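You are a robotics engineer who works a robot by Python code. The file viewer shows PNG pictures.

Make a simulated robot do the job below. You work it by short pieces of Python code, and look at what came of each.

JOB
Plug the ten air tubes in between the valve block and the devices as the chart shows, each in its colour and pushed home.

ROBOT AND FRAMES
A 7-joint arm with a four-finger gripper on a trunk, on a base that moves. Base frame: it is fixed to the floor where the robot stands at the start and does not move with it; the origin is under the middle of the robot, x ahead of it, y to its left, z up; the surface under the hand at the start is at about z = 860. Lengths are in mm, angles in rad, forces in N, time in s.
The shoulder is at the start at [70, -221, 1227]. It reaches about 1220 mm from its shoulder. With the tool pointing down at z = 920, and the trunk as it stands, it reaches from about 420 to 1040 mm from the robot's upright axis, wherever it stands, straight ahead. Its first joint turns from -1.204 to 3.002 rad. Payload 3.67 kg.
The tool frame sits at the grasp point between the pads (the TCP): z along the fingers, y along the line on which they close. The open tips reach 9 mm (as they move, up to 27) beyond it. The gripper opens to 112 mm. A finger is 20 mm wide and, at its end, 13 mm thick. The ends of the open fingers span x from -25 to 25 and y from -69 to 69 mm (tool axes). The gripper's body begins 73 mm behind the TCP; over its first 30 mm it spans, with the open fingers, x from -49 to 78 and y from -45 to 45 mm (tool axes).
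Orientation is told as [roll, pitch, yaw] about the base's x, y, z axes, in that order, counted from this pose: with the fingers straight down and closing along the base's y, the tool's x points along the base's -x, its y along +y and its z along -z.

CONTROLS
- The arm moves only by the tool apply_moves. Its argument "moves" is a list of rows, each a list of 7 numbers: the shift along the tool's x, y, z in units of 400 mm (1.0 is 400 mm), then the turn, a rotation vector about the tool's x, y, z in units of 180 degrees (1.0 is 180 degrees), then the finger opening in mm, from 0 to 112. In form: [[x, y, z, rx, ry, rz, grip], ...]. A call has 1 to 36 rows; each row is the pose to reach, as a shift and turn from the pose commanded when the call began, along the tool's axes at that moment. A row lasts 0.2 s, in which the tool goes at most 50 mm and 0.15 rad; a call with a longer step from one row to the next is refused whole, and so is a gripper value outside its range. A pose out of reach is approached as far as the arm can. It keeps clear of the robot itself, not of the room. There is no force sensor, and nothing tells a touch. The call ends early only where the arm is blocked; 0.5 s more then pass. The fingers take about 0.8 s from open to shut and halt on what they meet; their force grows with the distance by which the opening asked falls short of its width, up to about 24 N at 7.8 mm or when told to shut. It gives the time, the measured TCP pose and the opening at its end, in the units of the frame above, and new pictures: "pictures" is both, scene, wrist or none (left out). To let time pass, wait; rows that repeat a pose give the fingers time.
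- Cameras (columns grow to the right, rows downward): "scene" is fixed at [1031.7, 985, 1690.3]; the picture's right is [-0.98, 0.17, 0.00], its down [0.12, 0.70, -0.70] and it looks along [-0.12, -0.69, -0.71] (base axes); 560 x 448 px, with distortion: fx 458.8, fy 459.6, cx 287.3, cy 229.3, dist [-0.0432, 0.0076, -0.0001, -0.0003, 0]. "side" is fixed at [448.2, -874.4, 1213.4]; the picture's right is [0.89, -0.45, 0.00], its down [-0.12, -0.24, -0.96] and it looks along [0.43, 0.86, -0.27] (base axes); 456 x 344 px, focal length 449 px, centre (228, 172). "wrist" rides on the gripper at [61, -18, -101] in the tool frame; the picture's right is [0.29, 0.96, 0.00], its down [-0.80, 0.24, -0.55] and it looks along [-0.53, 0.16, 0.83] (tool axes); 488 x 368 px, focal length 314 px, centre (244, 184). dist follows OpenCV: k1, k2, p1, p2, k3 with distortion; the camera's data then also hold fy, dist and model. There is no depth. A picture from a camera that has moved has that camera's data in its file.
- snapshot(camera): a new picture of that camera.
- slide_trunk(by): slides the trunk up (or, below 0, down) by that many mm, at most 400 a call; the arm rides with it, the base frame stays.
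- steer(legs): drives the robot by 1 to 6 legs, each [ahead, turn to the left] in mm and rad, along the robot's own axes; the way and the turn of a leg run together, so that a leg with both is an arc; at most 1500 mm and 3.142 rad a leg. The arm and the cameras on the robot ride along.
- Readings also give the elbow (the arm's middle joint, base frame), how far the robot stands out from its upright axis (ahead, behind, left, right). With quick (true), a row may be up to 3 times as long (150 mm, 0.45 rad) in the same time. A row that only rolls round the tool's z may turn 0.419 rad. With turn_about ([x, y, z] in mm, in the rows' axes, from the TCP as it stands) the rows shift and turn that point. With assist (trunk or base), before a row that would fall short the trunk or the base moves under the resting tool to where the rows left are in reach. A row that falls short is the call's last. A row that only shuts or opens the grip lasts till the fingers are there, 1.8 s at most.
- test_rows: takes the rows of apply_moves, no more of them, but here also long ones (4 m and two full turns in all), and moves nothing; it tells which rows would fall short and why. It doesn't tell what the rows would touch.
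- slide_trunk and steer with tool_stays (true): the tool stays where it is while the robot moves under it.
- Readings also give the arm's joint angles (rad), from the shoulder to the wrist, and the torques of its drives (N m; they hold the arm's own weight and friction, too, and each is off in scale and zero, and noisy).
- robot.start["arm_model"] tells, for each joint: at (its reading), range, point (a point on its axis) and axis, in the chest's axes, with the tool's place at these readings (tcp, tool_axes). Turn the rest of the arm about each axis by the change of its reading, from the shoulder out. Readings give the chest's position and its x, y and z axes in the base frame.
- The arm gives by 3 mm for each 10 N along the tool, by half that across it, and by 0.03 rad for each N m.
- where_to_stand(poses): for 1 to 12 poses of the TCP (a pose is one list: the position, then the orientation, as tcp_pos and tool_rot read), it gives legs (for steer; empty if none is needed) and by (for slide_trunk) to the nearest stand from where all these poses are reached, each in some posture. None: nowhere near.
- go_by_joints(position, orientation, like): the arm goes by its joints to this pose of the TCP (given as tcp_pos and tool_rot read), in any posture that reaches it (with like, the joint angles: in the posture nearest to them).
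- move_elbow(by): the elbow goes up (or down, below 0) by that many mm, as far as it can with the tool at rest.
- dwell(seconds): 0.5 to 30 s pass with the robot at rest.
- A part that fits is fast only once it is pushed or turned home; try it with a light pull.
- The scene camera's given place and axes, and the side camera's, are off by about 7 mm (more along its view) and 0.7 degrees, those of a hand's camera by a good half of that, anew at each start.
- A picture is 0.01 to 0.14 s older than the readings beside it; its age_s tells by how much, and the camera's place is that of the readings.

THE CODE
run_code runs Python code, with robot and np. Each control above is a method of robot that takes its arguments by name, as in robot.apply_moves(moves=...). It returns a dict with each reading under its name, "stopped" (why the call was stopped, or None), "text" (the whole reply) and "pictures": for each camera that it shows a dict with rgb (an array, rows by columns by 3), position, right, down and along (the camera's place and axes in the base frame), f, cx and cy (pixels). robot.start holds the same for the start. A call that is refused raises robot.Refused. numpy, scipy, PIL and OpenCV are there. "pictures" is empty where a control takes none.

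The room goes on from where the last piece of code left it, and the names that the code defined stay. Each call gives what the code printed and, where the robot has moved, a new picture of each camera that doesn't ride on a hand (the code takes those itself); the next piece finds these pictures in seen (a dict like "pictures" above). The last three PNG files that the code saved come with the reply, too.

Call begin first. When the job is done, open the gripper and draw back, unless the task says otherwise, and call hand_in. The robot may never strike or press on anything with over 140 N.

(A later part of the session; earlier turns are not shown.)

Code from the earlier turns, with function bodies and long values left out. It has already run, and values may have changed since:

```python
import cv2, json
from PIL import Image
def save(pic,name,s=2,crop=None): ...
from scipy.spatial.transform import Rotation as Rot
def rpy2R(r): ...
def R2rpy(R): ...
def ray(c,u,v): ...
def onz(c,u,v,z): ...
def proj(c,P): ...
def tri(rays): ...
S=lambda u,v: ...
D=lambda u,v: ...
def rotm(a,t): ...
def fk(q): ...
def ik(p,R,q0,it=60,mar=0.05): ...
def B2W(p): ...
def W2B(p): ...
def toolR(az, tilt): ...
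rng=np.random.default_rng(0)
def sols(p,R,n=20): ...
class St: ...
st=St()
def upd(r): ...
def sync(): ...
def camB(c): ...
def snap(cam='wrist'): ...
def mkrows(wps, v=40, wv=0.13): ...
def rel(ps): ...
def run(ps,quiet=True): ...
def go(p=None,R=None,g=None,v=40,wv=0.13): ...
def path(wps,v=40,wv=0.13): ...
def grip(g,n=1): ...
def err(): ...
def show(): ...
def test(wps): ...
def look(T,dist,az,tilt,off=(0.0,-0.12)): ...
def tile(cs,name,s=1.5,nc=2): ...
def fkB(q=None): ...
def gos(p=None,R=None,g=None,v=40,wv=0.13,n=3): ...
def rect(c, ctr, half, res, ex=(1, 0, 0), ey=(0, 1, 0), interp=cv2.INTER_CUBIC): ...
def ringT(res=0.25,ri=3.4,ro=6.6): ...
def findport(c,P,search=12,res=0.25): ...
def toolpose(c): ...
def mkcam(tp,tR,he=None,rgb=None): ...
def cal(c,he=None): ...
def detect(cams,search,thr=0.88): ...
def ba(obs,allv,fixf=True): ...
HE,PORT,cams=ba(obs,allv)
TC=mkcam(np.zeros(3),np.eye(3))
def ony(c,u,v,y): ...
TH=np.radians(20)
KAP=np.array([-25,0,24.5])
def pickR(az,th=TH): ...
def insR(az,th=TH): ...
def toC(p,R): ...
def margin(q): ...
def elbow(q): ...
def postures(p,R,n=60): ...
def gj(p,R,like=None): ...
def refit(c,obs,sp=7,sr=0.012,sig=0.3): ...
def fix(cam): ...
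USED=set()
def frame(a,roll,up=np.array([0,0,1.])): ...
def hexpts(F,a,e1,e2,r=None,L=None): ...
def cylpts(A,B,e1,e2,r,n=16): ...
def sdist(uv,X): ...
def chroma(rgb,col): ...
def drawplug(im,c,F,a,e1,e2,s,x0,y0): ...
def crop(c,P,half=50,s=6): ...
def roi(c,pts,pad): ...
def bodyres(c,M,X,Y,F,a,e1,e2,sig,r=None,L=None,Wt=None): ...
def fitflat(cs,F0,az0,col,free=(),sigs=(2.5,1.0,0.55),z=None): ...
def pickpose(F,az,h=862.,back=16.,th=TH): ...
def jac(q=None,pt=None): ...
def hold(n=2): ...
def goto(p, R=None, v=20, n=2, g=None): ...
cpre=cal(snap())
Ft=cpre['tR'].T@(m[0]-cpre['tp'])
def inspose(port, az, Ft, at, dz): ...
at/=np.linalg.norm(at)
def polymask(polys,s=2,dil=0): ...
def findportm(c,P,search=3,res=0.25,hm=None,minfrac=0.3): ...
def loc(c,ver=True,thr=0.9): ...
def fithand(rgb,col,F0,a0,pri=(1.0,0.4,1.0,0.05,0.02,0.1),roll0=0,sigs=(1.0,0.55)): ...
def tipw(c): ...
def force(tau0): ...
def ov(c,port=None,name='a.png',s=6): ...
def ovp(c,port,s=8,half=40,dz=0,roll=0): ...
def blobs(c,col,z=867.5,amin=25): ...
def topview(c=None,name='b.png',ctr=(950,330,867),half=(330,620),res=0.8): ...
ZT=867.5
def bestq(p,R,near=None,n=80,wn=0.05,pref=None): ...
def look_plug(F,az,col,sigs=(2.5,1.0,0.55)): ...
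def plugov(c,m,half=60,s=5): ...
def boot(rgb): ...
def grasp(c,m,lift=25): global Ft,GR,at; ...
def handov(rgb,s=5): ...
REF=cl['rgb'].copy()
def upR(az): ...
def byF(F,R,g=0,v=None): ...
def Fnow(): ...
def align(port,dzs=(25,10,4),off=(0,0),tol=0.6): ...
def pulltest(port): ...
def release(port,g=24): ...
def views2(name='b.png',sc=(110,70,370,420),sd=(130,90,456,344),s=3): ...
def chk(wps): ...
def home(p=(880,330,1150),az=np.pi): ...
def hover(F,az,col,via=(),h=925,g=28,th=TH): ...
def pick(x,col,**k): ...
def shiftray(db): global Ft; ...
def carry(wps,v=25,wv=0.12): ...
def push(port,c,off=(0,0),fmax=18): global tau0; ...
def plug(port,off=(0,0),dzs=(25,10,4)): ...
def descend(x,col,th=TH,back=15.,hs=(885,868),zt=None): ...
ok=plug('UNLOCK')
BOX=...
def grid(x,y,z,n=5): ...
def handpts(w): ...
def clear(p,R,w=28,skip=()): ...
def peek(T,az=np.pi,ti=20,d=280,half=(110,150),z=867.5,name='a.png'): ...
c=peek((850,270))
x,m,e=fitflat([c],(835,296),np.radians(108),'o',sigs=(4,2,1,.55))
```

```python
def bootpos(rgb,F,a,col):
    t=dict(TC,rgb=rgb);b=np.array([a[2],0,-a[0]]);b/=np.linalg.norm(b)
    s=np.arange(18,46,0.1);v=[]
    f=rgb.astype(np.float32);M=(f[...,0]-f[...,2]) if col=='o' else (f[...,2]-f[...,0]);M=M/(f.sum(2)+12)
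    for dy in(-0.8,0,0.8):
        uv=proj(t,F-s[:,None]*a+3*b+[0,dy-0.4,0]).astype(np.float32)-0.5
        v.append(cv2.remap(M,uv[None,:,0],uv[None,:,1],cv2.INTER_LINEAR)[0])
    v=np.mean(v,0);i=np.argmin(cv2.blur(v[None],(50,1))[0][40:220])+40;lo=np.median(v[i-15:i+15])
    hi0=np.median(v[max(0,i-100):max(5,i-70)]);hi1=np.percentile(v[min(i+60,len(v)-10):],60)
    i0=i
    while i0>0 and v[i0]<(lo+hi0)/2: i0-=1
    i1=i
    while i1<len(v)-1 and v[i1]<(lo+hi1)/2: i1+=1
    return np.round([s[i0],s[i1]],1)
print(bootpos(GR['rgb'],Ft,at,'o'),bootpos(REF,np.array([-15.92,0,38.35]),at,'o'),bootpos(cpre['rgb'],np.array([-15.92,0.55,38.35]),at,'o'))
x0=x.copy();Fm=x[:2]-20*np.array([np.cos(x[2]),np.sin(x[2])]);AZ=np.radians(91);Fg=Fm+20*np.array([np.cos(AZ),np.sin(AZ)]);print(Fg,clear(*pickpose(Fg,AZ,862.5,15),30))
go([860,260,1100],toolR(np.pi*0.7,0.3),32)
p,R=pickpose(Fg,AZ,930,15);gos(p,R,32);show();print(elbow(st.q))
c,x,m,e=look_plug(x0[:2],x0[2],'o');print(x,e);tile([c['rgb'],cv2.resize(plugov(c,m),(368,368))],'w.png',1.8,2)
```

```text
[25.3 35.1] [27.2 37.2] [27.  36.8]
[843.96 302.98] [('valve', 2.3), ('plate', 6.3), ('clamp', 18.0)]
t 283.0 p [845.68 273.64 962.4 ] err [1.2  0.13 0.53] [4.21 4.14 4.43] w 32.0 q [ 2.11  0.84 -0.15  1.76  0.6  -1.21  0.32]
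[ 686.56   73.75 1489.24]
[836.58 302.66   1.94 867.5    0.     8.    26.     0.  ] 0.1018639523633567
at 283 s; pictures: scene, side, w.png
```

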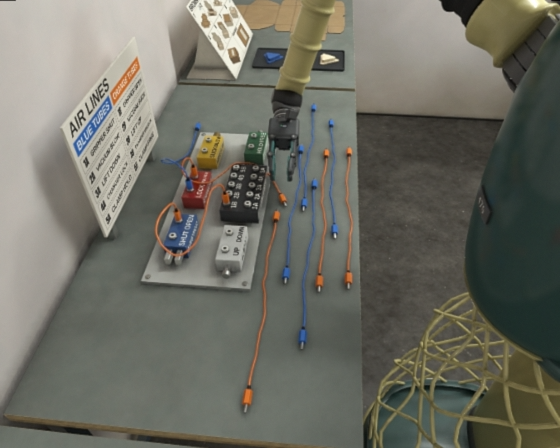

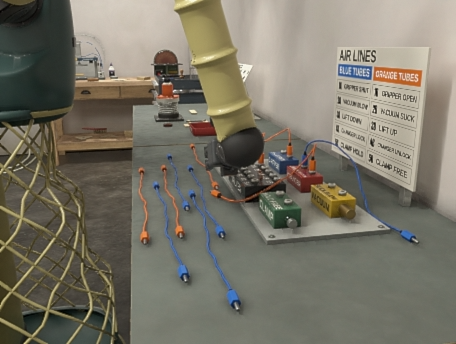

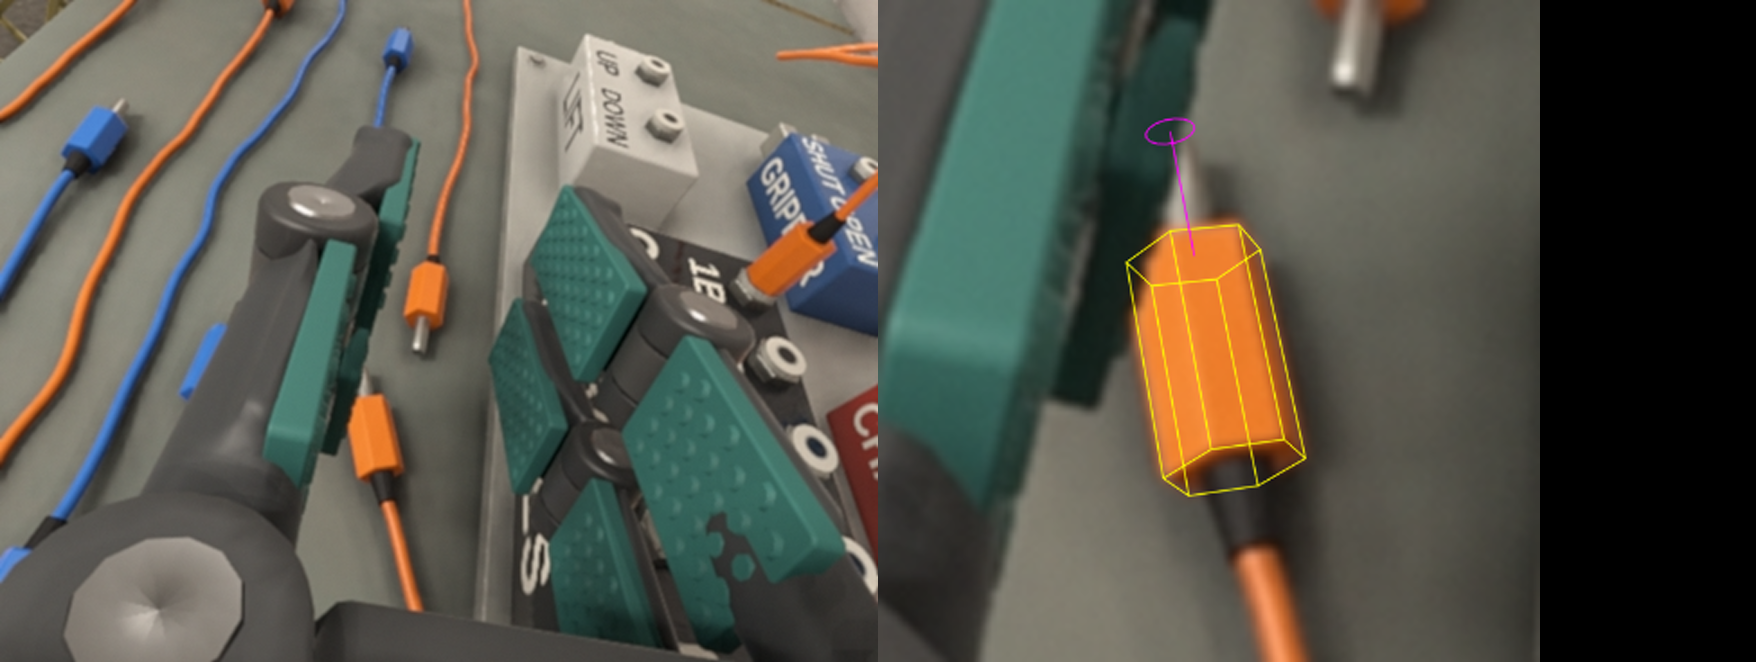

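```python
def descend(x,col,th=TH,back=15.,hs=(885,868),zt=None,AZ=None):
    zt=ZT if zt is None else zt;dzt=zt-ZT;H=862.5+dzt
    def tg(x,h):
        if AZ is None: return pickpose(x[:2],x[2],h,back,th)
        Fg=x[:2]-20*np.array([np.cos(x[2]),np.sin(x[2])])+20*np.array([np.cos(AZ),np.sin(AZ)])
        return pickpose(Fg,AZ,h,back,th)
    cl_=clear(*tg(x,H),st.w);print('  clearance',cl_)
    if cl_[0][1]<2: return None
    for h in hs:
        if not goto(*tg(x,h+dzt),v=15,n=2): return None
        c=cal(snap());x,m,e=fitflat([c],x[:2],x[2],col,z=zt);yt=c['tR'].T@(m[0]-c['tp']);print('  h',h,x[:3],'e %.2f'%e,'in tool',yt)
        if np.linalg.norm((tg(x,h+dzt)[0]-c['tp'])[:2])>3.5:
            goto(*tg(x,h+dzt),v=15,n=2);c=cal(snap());x,m,e=fitflat([c],x[:2],x[2],col,z=zt)
    tau0=st.tau.copy();Kz=lambda c:(c['tp']+c['tR']@KAP)[2];Kc=lambda:(st.P+st.Q@KAP)[2];offs=[Kz(c)-Kc()]
    for k in range(4):
        p,R=tg(x,H)
        d=p-c['tp'];d[2]=H-np.mean(offs)-Kc();dR=R@c['tR'].T;ang=np.linalg.norm(Rot.from_matrix(dR).as_rotvec())
        if k and np.abs(d).max()<1.0 and ang<0.025: break
        gos(st.P+d*(1 if k==0 else 0.8),dR@st.Q if ang>0.02 else None,v=5,n=2);c=cal(snap());offs.append(Kz(c)-Kc())
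        kz=Kz(c);c=mkcam(c['tp']+[0,0,0.6*(np.mean(offs)-offs[-1])],c['tR'],None,c['rgb'])
        x,m,e=fitflat([c],x[:2],x[2],col,sigs=(1.5,0.55),z=zt)
        dt=st.tau-tau0;print('  low K %.1f/%.1f'%(kz,Kz(c)),x[:3],'e %.2f'%e,'in tool',c['tR'].T@(m[0]-c['tp']),'dt',dt[4:6])
        if np.abs(dt[4:6]).max()>0.45: gos(st.P+[0,0,1.5],n=2);c=cal(snap());x,m,e=fitflat([c],x[:2],x[2],col,sigs=(1.0,0.55),z=zt);print('  touched, rose; K',Kz(c));break
    return c,x,m
c,x,m=descend(x,'o',AZ=np.radians(89));im1=plugov(c,m,55)
Fp=c['tR'].T@(m[0]-c['tp']);ap=c['tR'].T@m[1];print(Fp,ap,bootpos(c['rgb'],Fp,ap,'o'))
at=np.array([ap[0],0,ap[2]]);at/=np.linalg.norm(at);Ft=Fp-20*ap+20*at;Ft[1]=0;print(Ft)
for g in(24,20,16,12,0): grip(g);print(st.w,end=' ')
hold(1);GR=snap();print(bootpos(GR['rgb'],Ft,at,'o'))
tile([im1,handov(GR['rgb'])],'a.png',1,2)
```

```text
clearance [('valve', 5.7), ('plate', 6.8), ('clamp', 23.6)]
  h 885 [836.66 302.02   1.95] e 0.06 in tool [-36.51  -7.05  42.45]
  h 868 [837.07 301.34   1.94] e 0.10 in tool [-20.61  -7.82  37.66]
  low K 862.5/862.5 [837.28 302.03   1.93] e 0.10 in tool [-15.78  -7.72  35.02] dt [-0.02 -0.02]
[-15.78  -7.72  35.02] [ 0.32 -0.38  0.87] [25.8 35.2]
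[-15.27   0.    36.4 ]
23.7 20.1 16.9 16.3 16.3 [22.5 32.1]
at 290 s; pictures: scene, side, a.png
```

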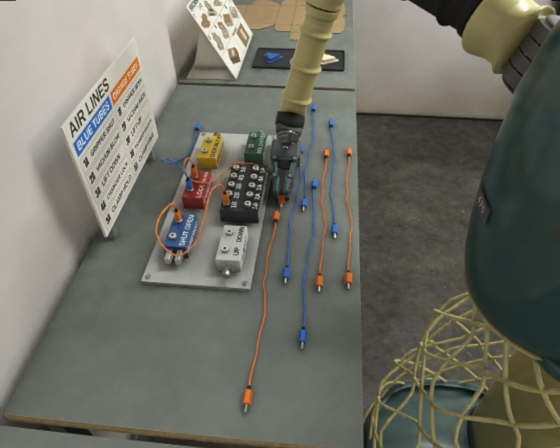

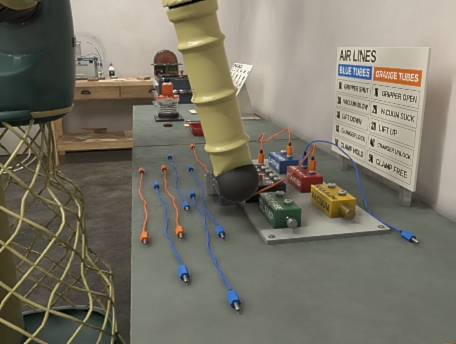

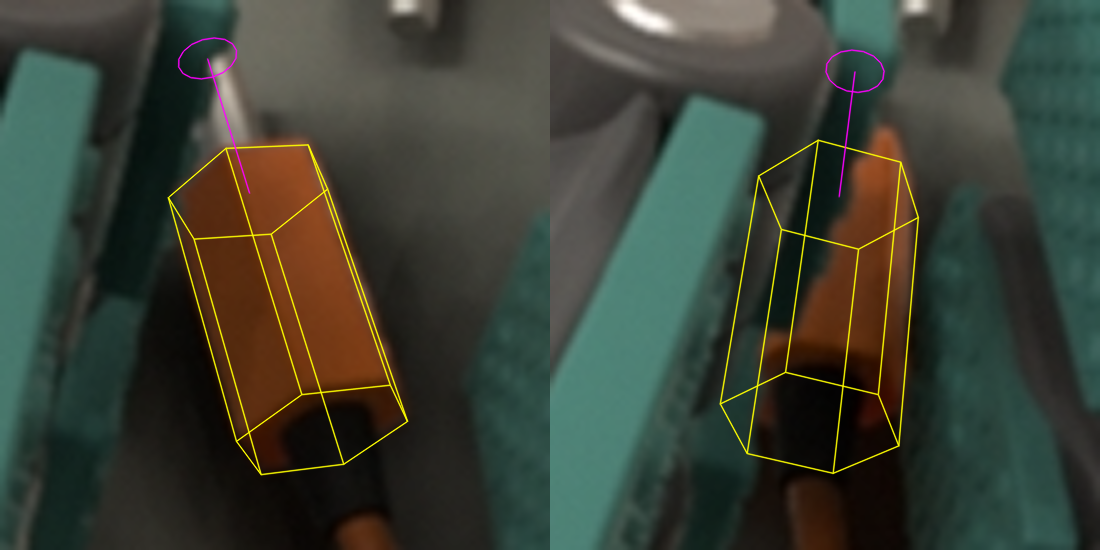

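```python
grip(20);c1=snap();a_=np.array([np.cos(np.radians(89)),np.sin(np.radians(89)),0])
gos(st.P+4*a_,v=3,n=2);c2=cal(snap());print(c2['tp']+c2['tR']@KAP)
grip(16);grip(0);hold(1);GR=snap();print(st.w,bootpos(GR['rgb'],Ft,at,'o'))
tile([handov(c1['rgb']),handov(c2['rgb']),handov(GR['rgb'])],'a.png',1,3)
```

```text
[844.82 293.48 863.52]
16.2 [39.  39.9]
at 293 s; pictures: scene, side, a.png
```

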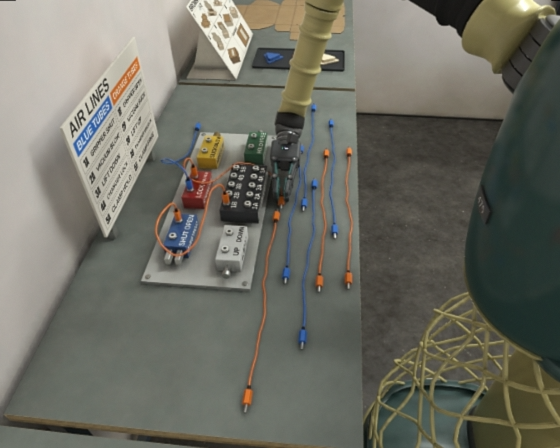

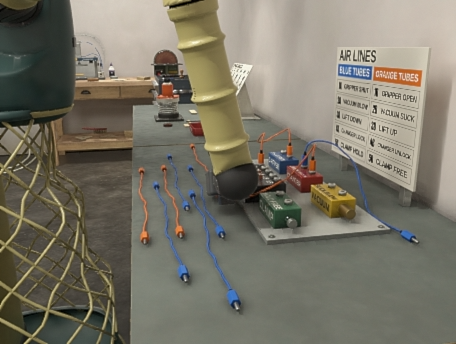

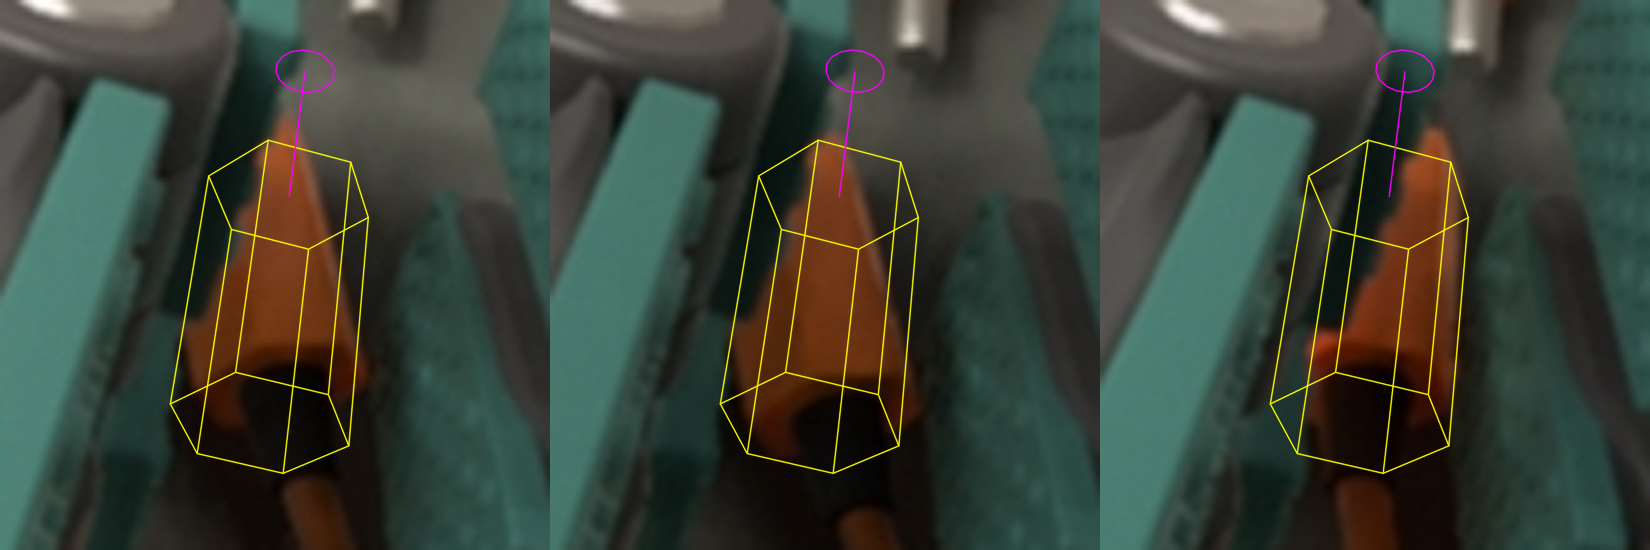

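```python
grip(18);c1=snap();print(st.w)
gos(st.P+5.5*a_+[0,0,-1],v=3,n=2);c2=cal(snap());print(c2['tp']+c2['tR']@KAP,st.tau)
grip(0);hold(1);GR=snap();print(st.w,bootpos(GR['rgb'],Ft,at,'o'))
tile([handov(c1['rgb']),handov(c2['rgb']),handov(GR['rgb'])],'a.png',1,3)
```

```text
18.2
[845.13 298.07 862.57] [ 24.85 -17.58   8.57  -1.57   0.57  -1.53   0.35]
16.1 [19.2 28.7]
at 296 s; pictures: scene, side, a.png
```

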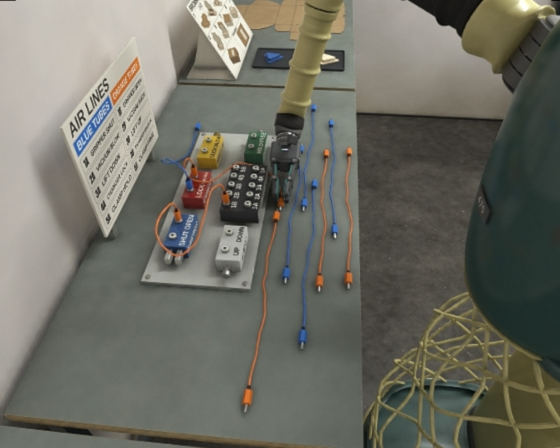

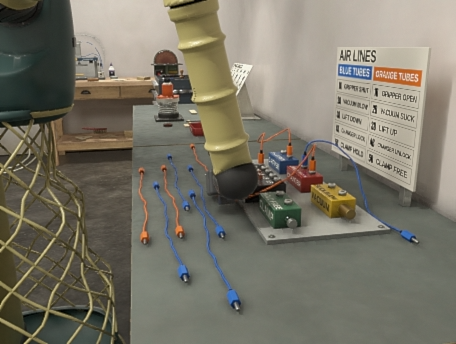

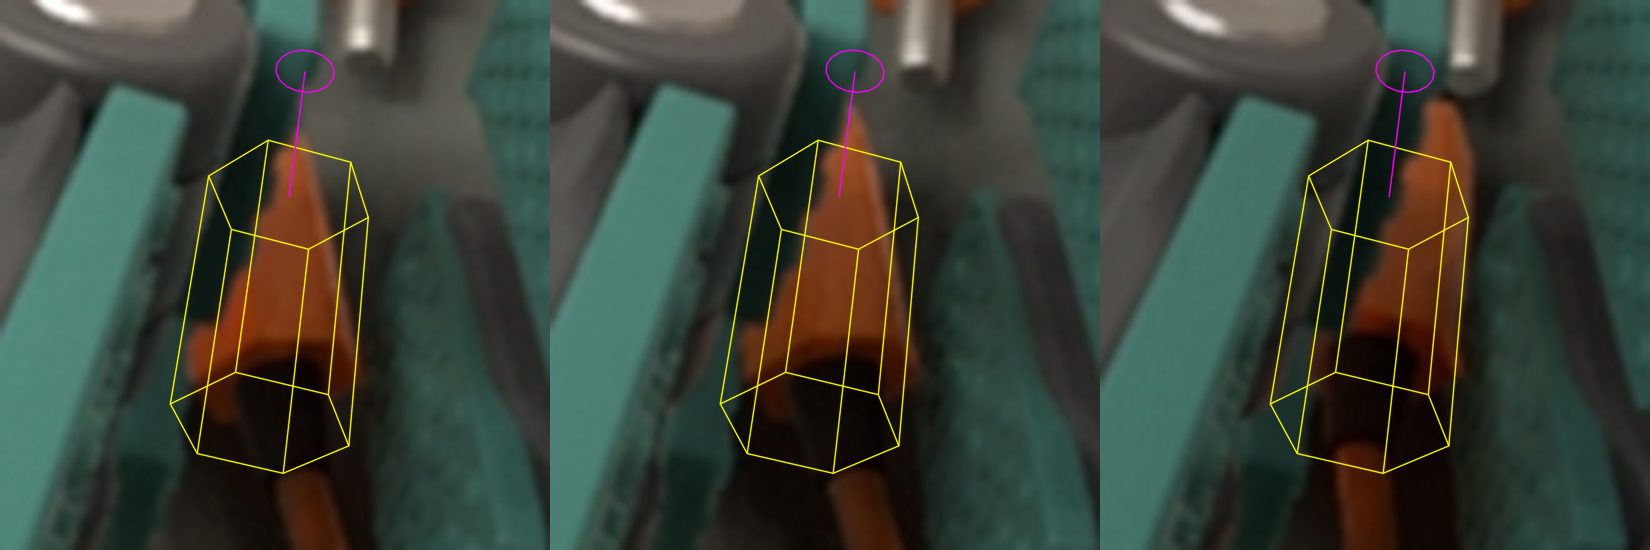

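```python
grip(32);hold(1);c=cal(snap());Fw=c['tp']+c['tR']@(Ft+6*at)
x,m,e=fitflat([c],Fw[:2]-[5,0],np.radians(105),'o',sigs=(4,2,1,.55));print(x,np.degrees(x[2]),e,c['tR'].T@(m[0]-c['tp']))
tile([c['rgb'],cv2.resize(plugov(c,m),(368,368))],'w.png',1.8,2)
```

```text
[841.   316.65   1.81 867.5    0.     8.    26.     0.  ] 103.77618809380739 0.0806622956827848 [-12.78  -3.44  39.74]
at 297 s; pictures: scene, side, w.png
```

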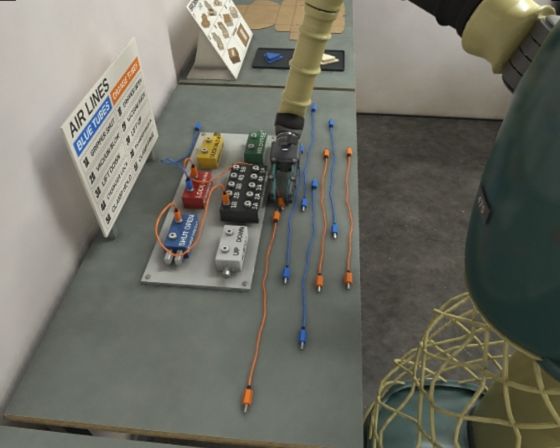

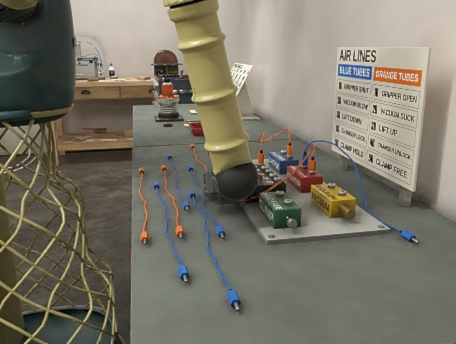

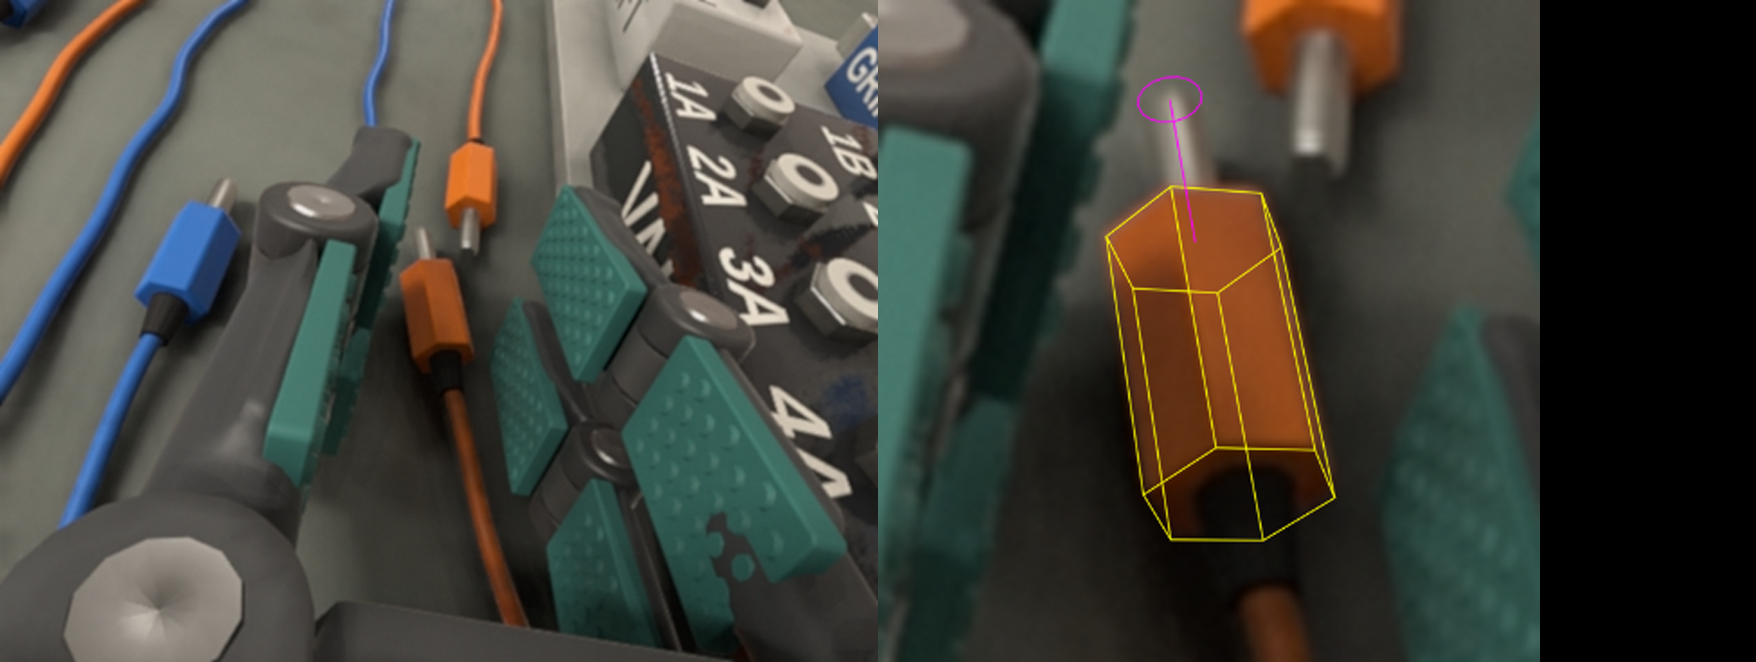

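```python
AZ=np.radians(89);Fg=x[:2]-20*np.array([np.cos(x[2]),np.sin(x[2])])+20*np.array([np.cos(AZ),np.sin(AZ)])-[1.5,0]
p,R=pickpose(Fg,AZ,862.3,11.5);print(clear(p,R,32),p-c['tp'])
gos(st.P+p-c['tp'],v=3,n=2);c=cal(snap());x,m,e=fitflat([c],x[:2],x[2],'o');im1=plugov(c,m,55)
Fp=c['tR'].T@(m[0]-c['tp']);ap=c['tR'].T@m[1];print((c['tp']+c['tR']@KAP),Fp,ap,bootpos(c['rgb'],Fp,ap,'o'))
at=np.array([ap[0],0,ap[2]]);at/=np.linalg.norm(at);Ft=Fp-20*ap+20*at;Ft[1]=0;print(Ft)
grip(0);hold(1);GR=snap();print(st.w,bootpos(GR['rgb'],Ft,at,'o'));im2=handov(GR['rgb'])
gos(st.P+[-5,0,25],v=8,n=1);GR=snap();print(st.w,bootpos(GR['rgb'],Ft,at,'o'))
tile([im1,im2,handov(GR['rgb'])],'a.png',1,3)
```

```text
[('valve', 5.1), ('plate', 6.4), ('5A', 22.9)] [0.05 7.6  1.06]
[845.24 305.79 863.87] [-17.6   -3.77  34.2 ] [ 0.33 -0.24  0.91] [25.9 35.4]
[-17.4    0.    34.75]
16.4 [23.2 32.8]
16.4 [23.3 32.7]
at 300 s; pictures: scene, side, a.png
```

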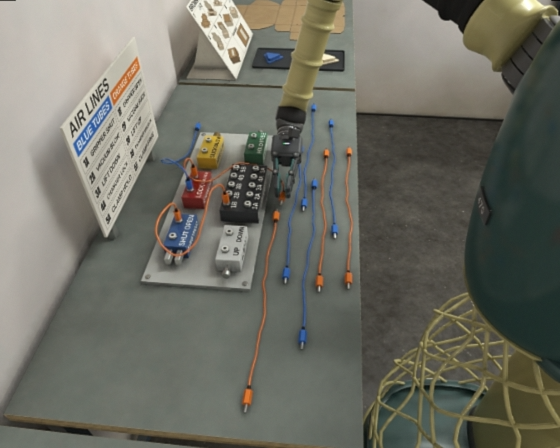

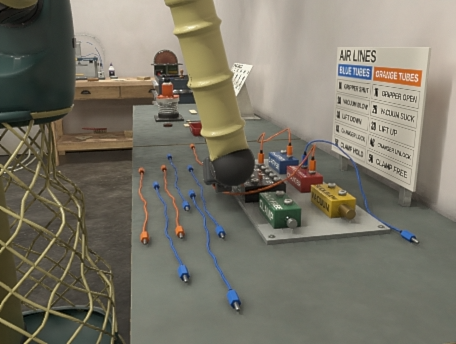

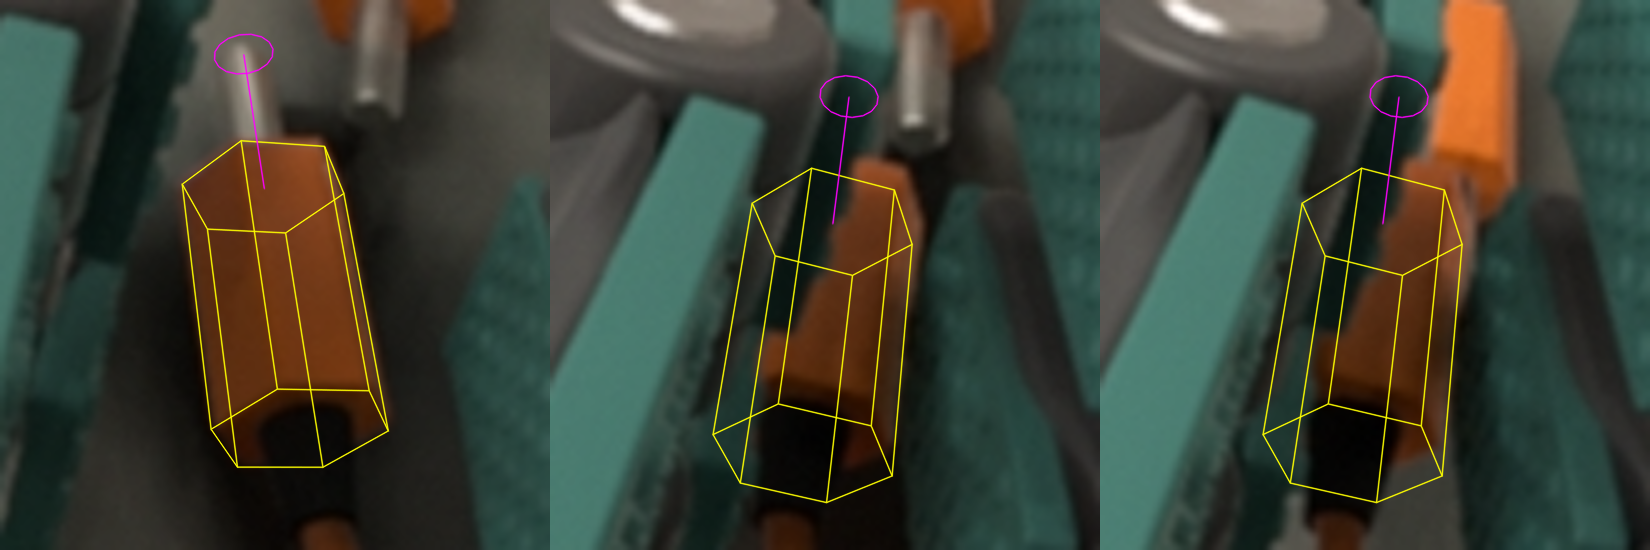

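```python
Ft=Ft+2.6*at
carry([byF([850,270,980],st.Q),byF([890,220,1030],upR(np.pi*0.6)),byF([950,220,1020],upR(np.pi)),byF(PORT['4B']+[0,0,80],upR(np.pi))])
print(bootpos(snap()['rgb'],Ft,at,'o'))
```

```text
t 307.6 p [ 946.73  261.97 1029.2 ] err [-0.04  1.16  1.78] [ 5.63 -1.18 -3.14] w 16.0 q [ 2.44  0.37 -0.22  2.13 -0.18  0.08 -0.24]
  elbow [ 707.25  265.24 1688.41]
  loc BLOW(0.5,-0.5|1.0) SUCK(0.5,-0.4|1.0) SHUT(0.6,0.7|0.7) 5B(0.3,-0.3|1.0) 4B(0.3,-0.2|1.0) 3B(0.4,0.0|1.0) 2A(0.2,0.1|1.0) 2B(0.5,-0.0|1.0) 1A(0.2,0.3|1.0) corr [-0.02  0.28 -0.55] res 0.22
[25.8 35.6]
at 308 s; pictures: scene, side, w.png, b.png
```

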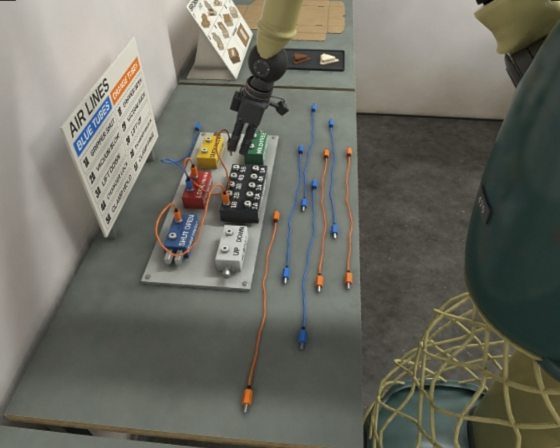

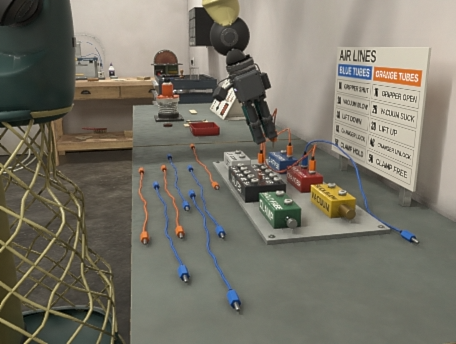

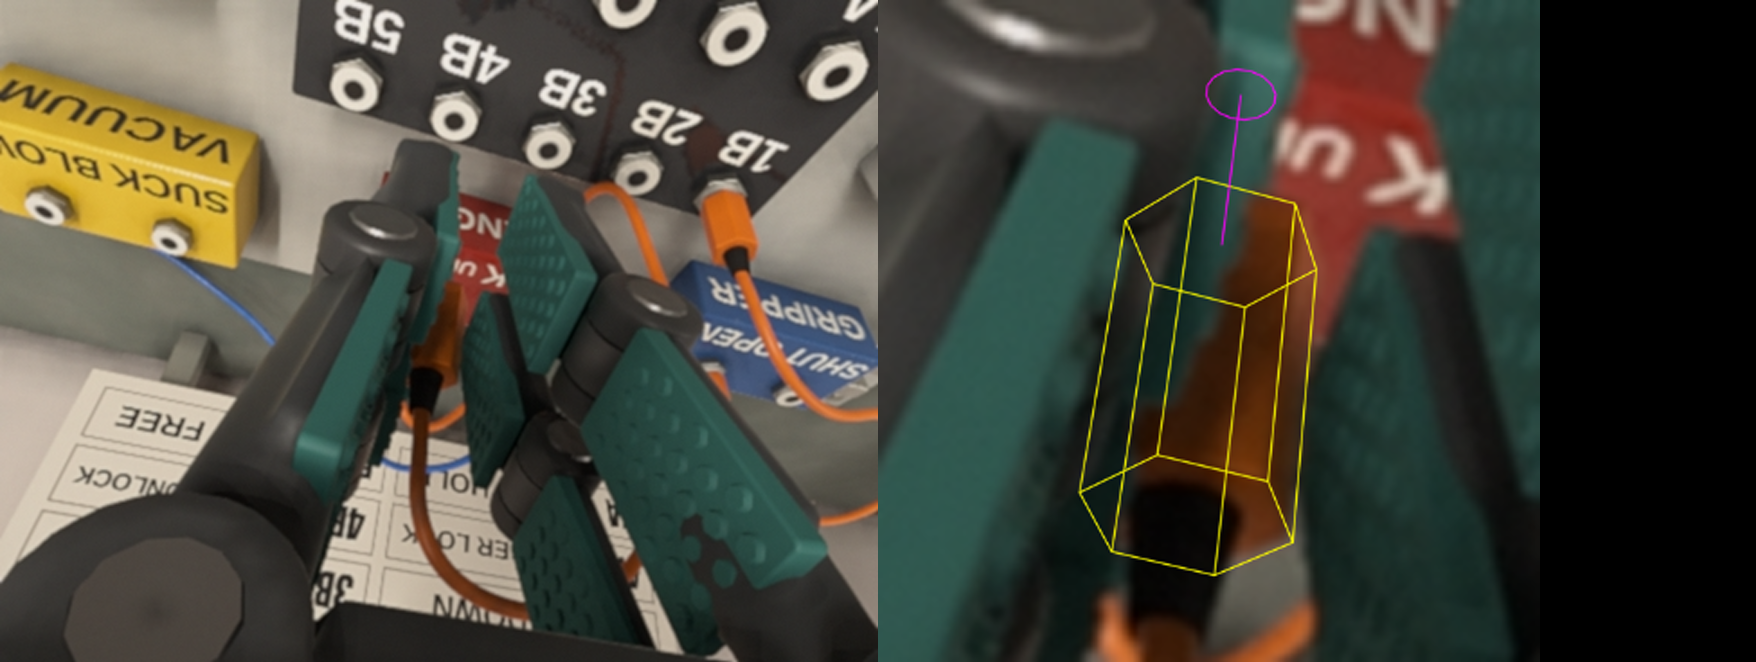

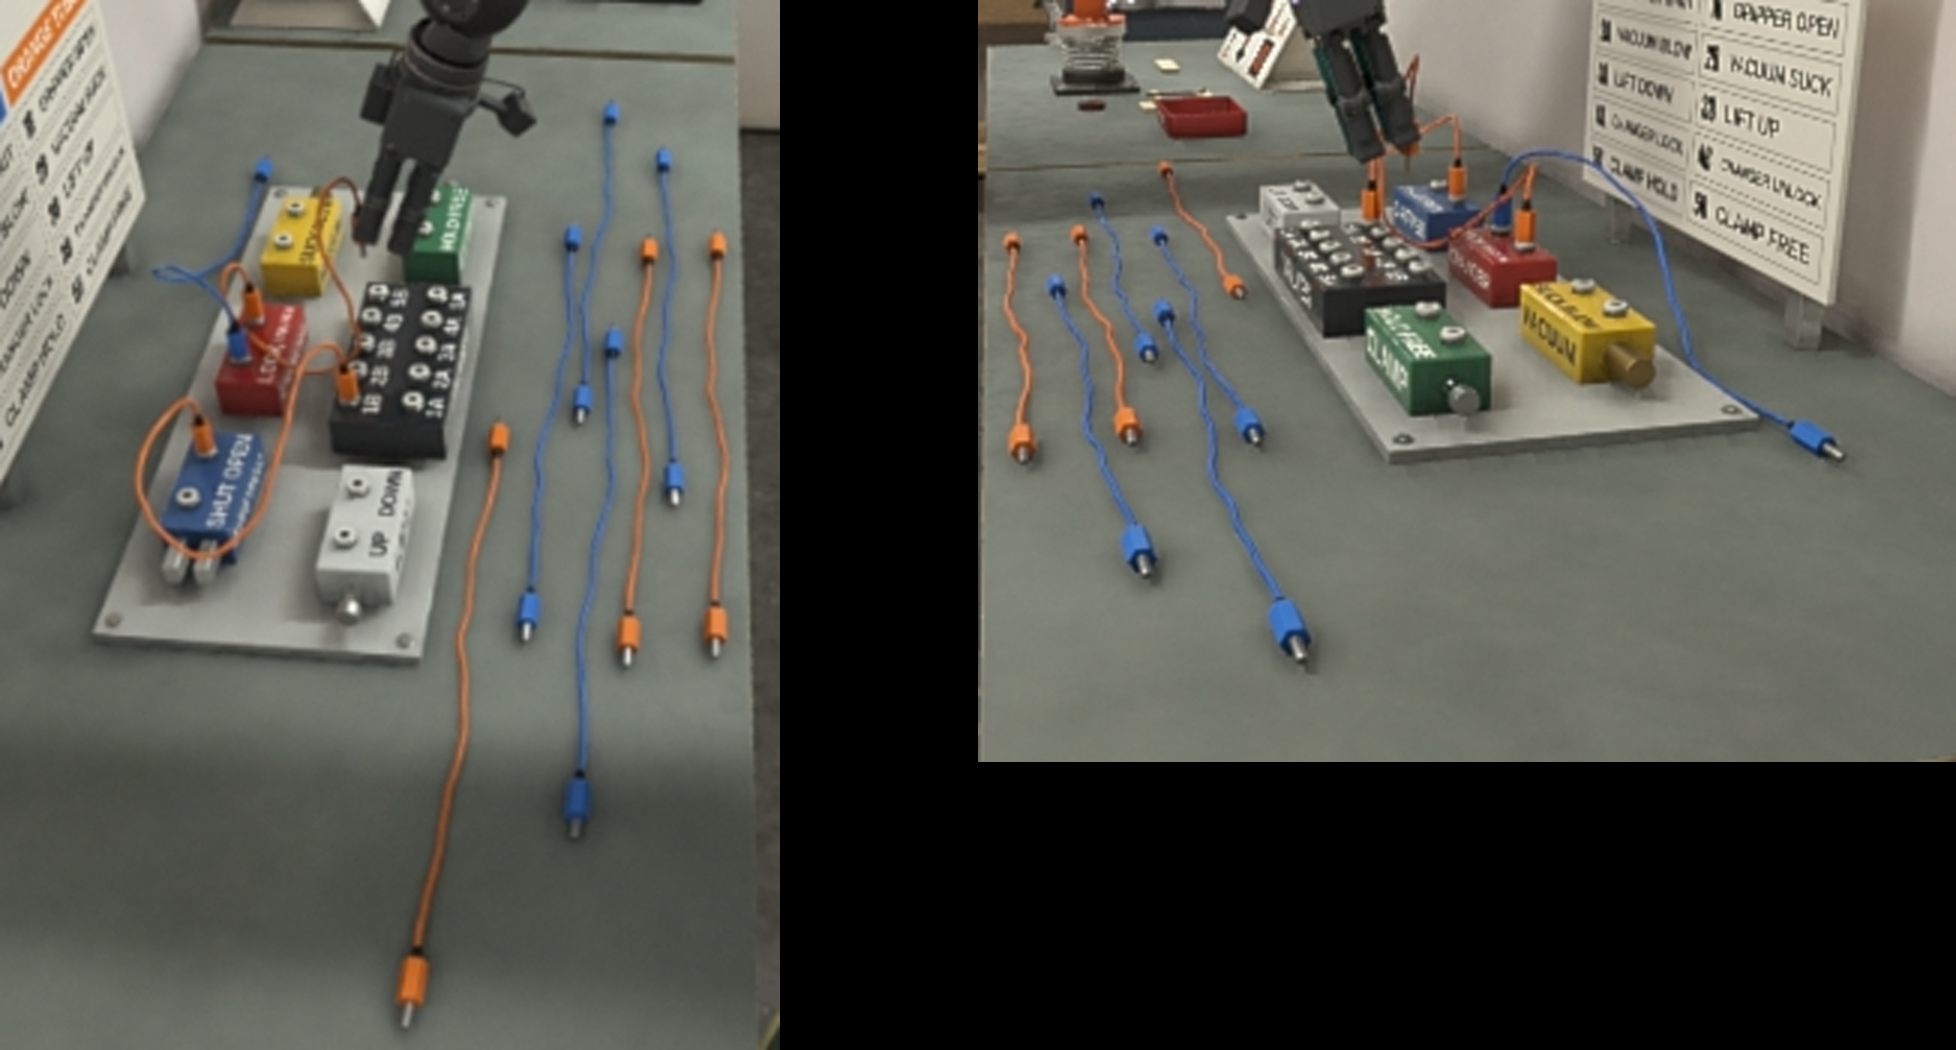

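```python
ok=plug('4B',dzs=(40,20,10,4));print(ok)
if ok:
    go(st.P+[-20,0,40],v=15);go(st.P+[-10,0,70],v=25);gos(*look([1000,300,918],300,np.pi,15),g=112);c=snap();save(c,'w.png',2.5);views2()
```

```text
aligned [-0.3  -0.37  4.17] ports seen 6 axis [ 0. -0. -1.]
  push 2.2:-0 0.6:-1 -1.4:1 -2.0:3 -5.5:0 -6.4:0 -9.2:2 -10.5:2 -11.3:5 -12.4:7 -13.1:10 -16.7:7 -17.1:9 -17.2:11 -17.3:13 end [  0.91   0.02 -17.28] [ 1.53 -3.24 12.95]
  pull -17.3:7 -17.3:1 -17.3:0 -17.3:-3 -17.3:-7 end [  0.28  -0.03 -17.26] HOLDS
True
at 334 s; pictures: scene, side, a.png, w.png, b.png
```

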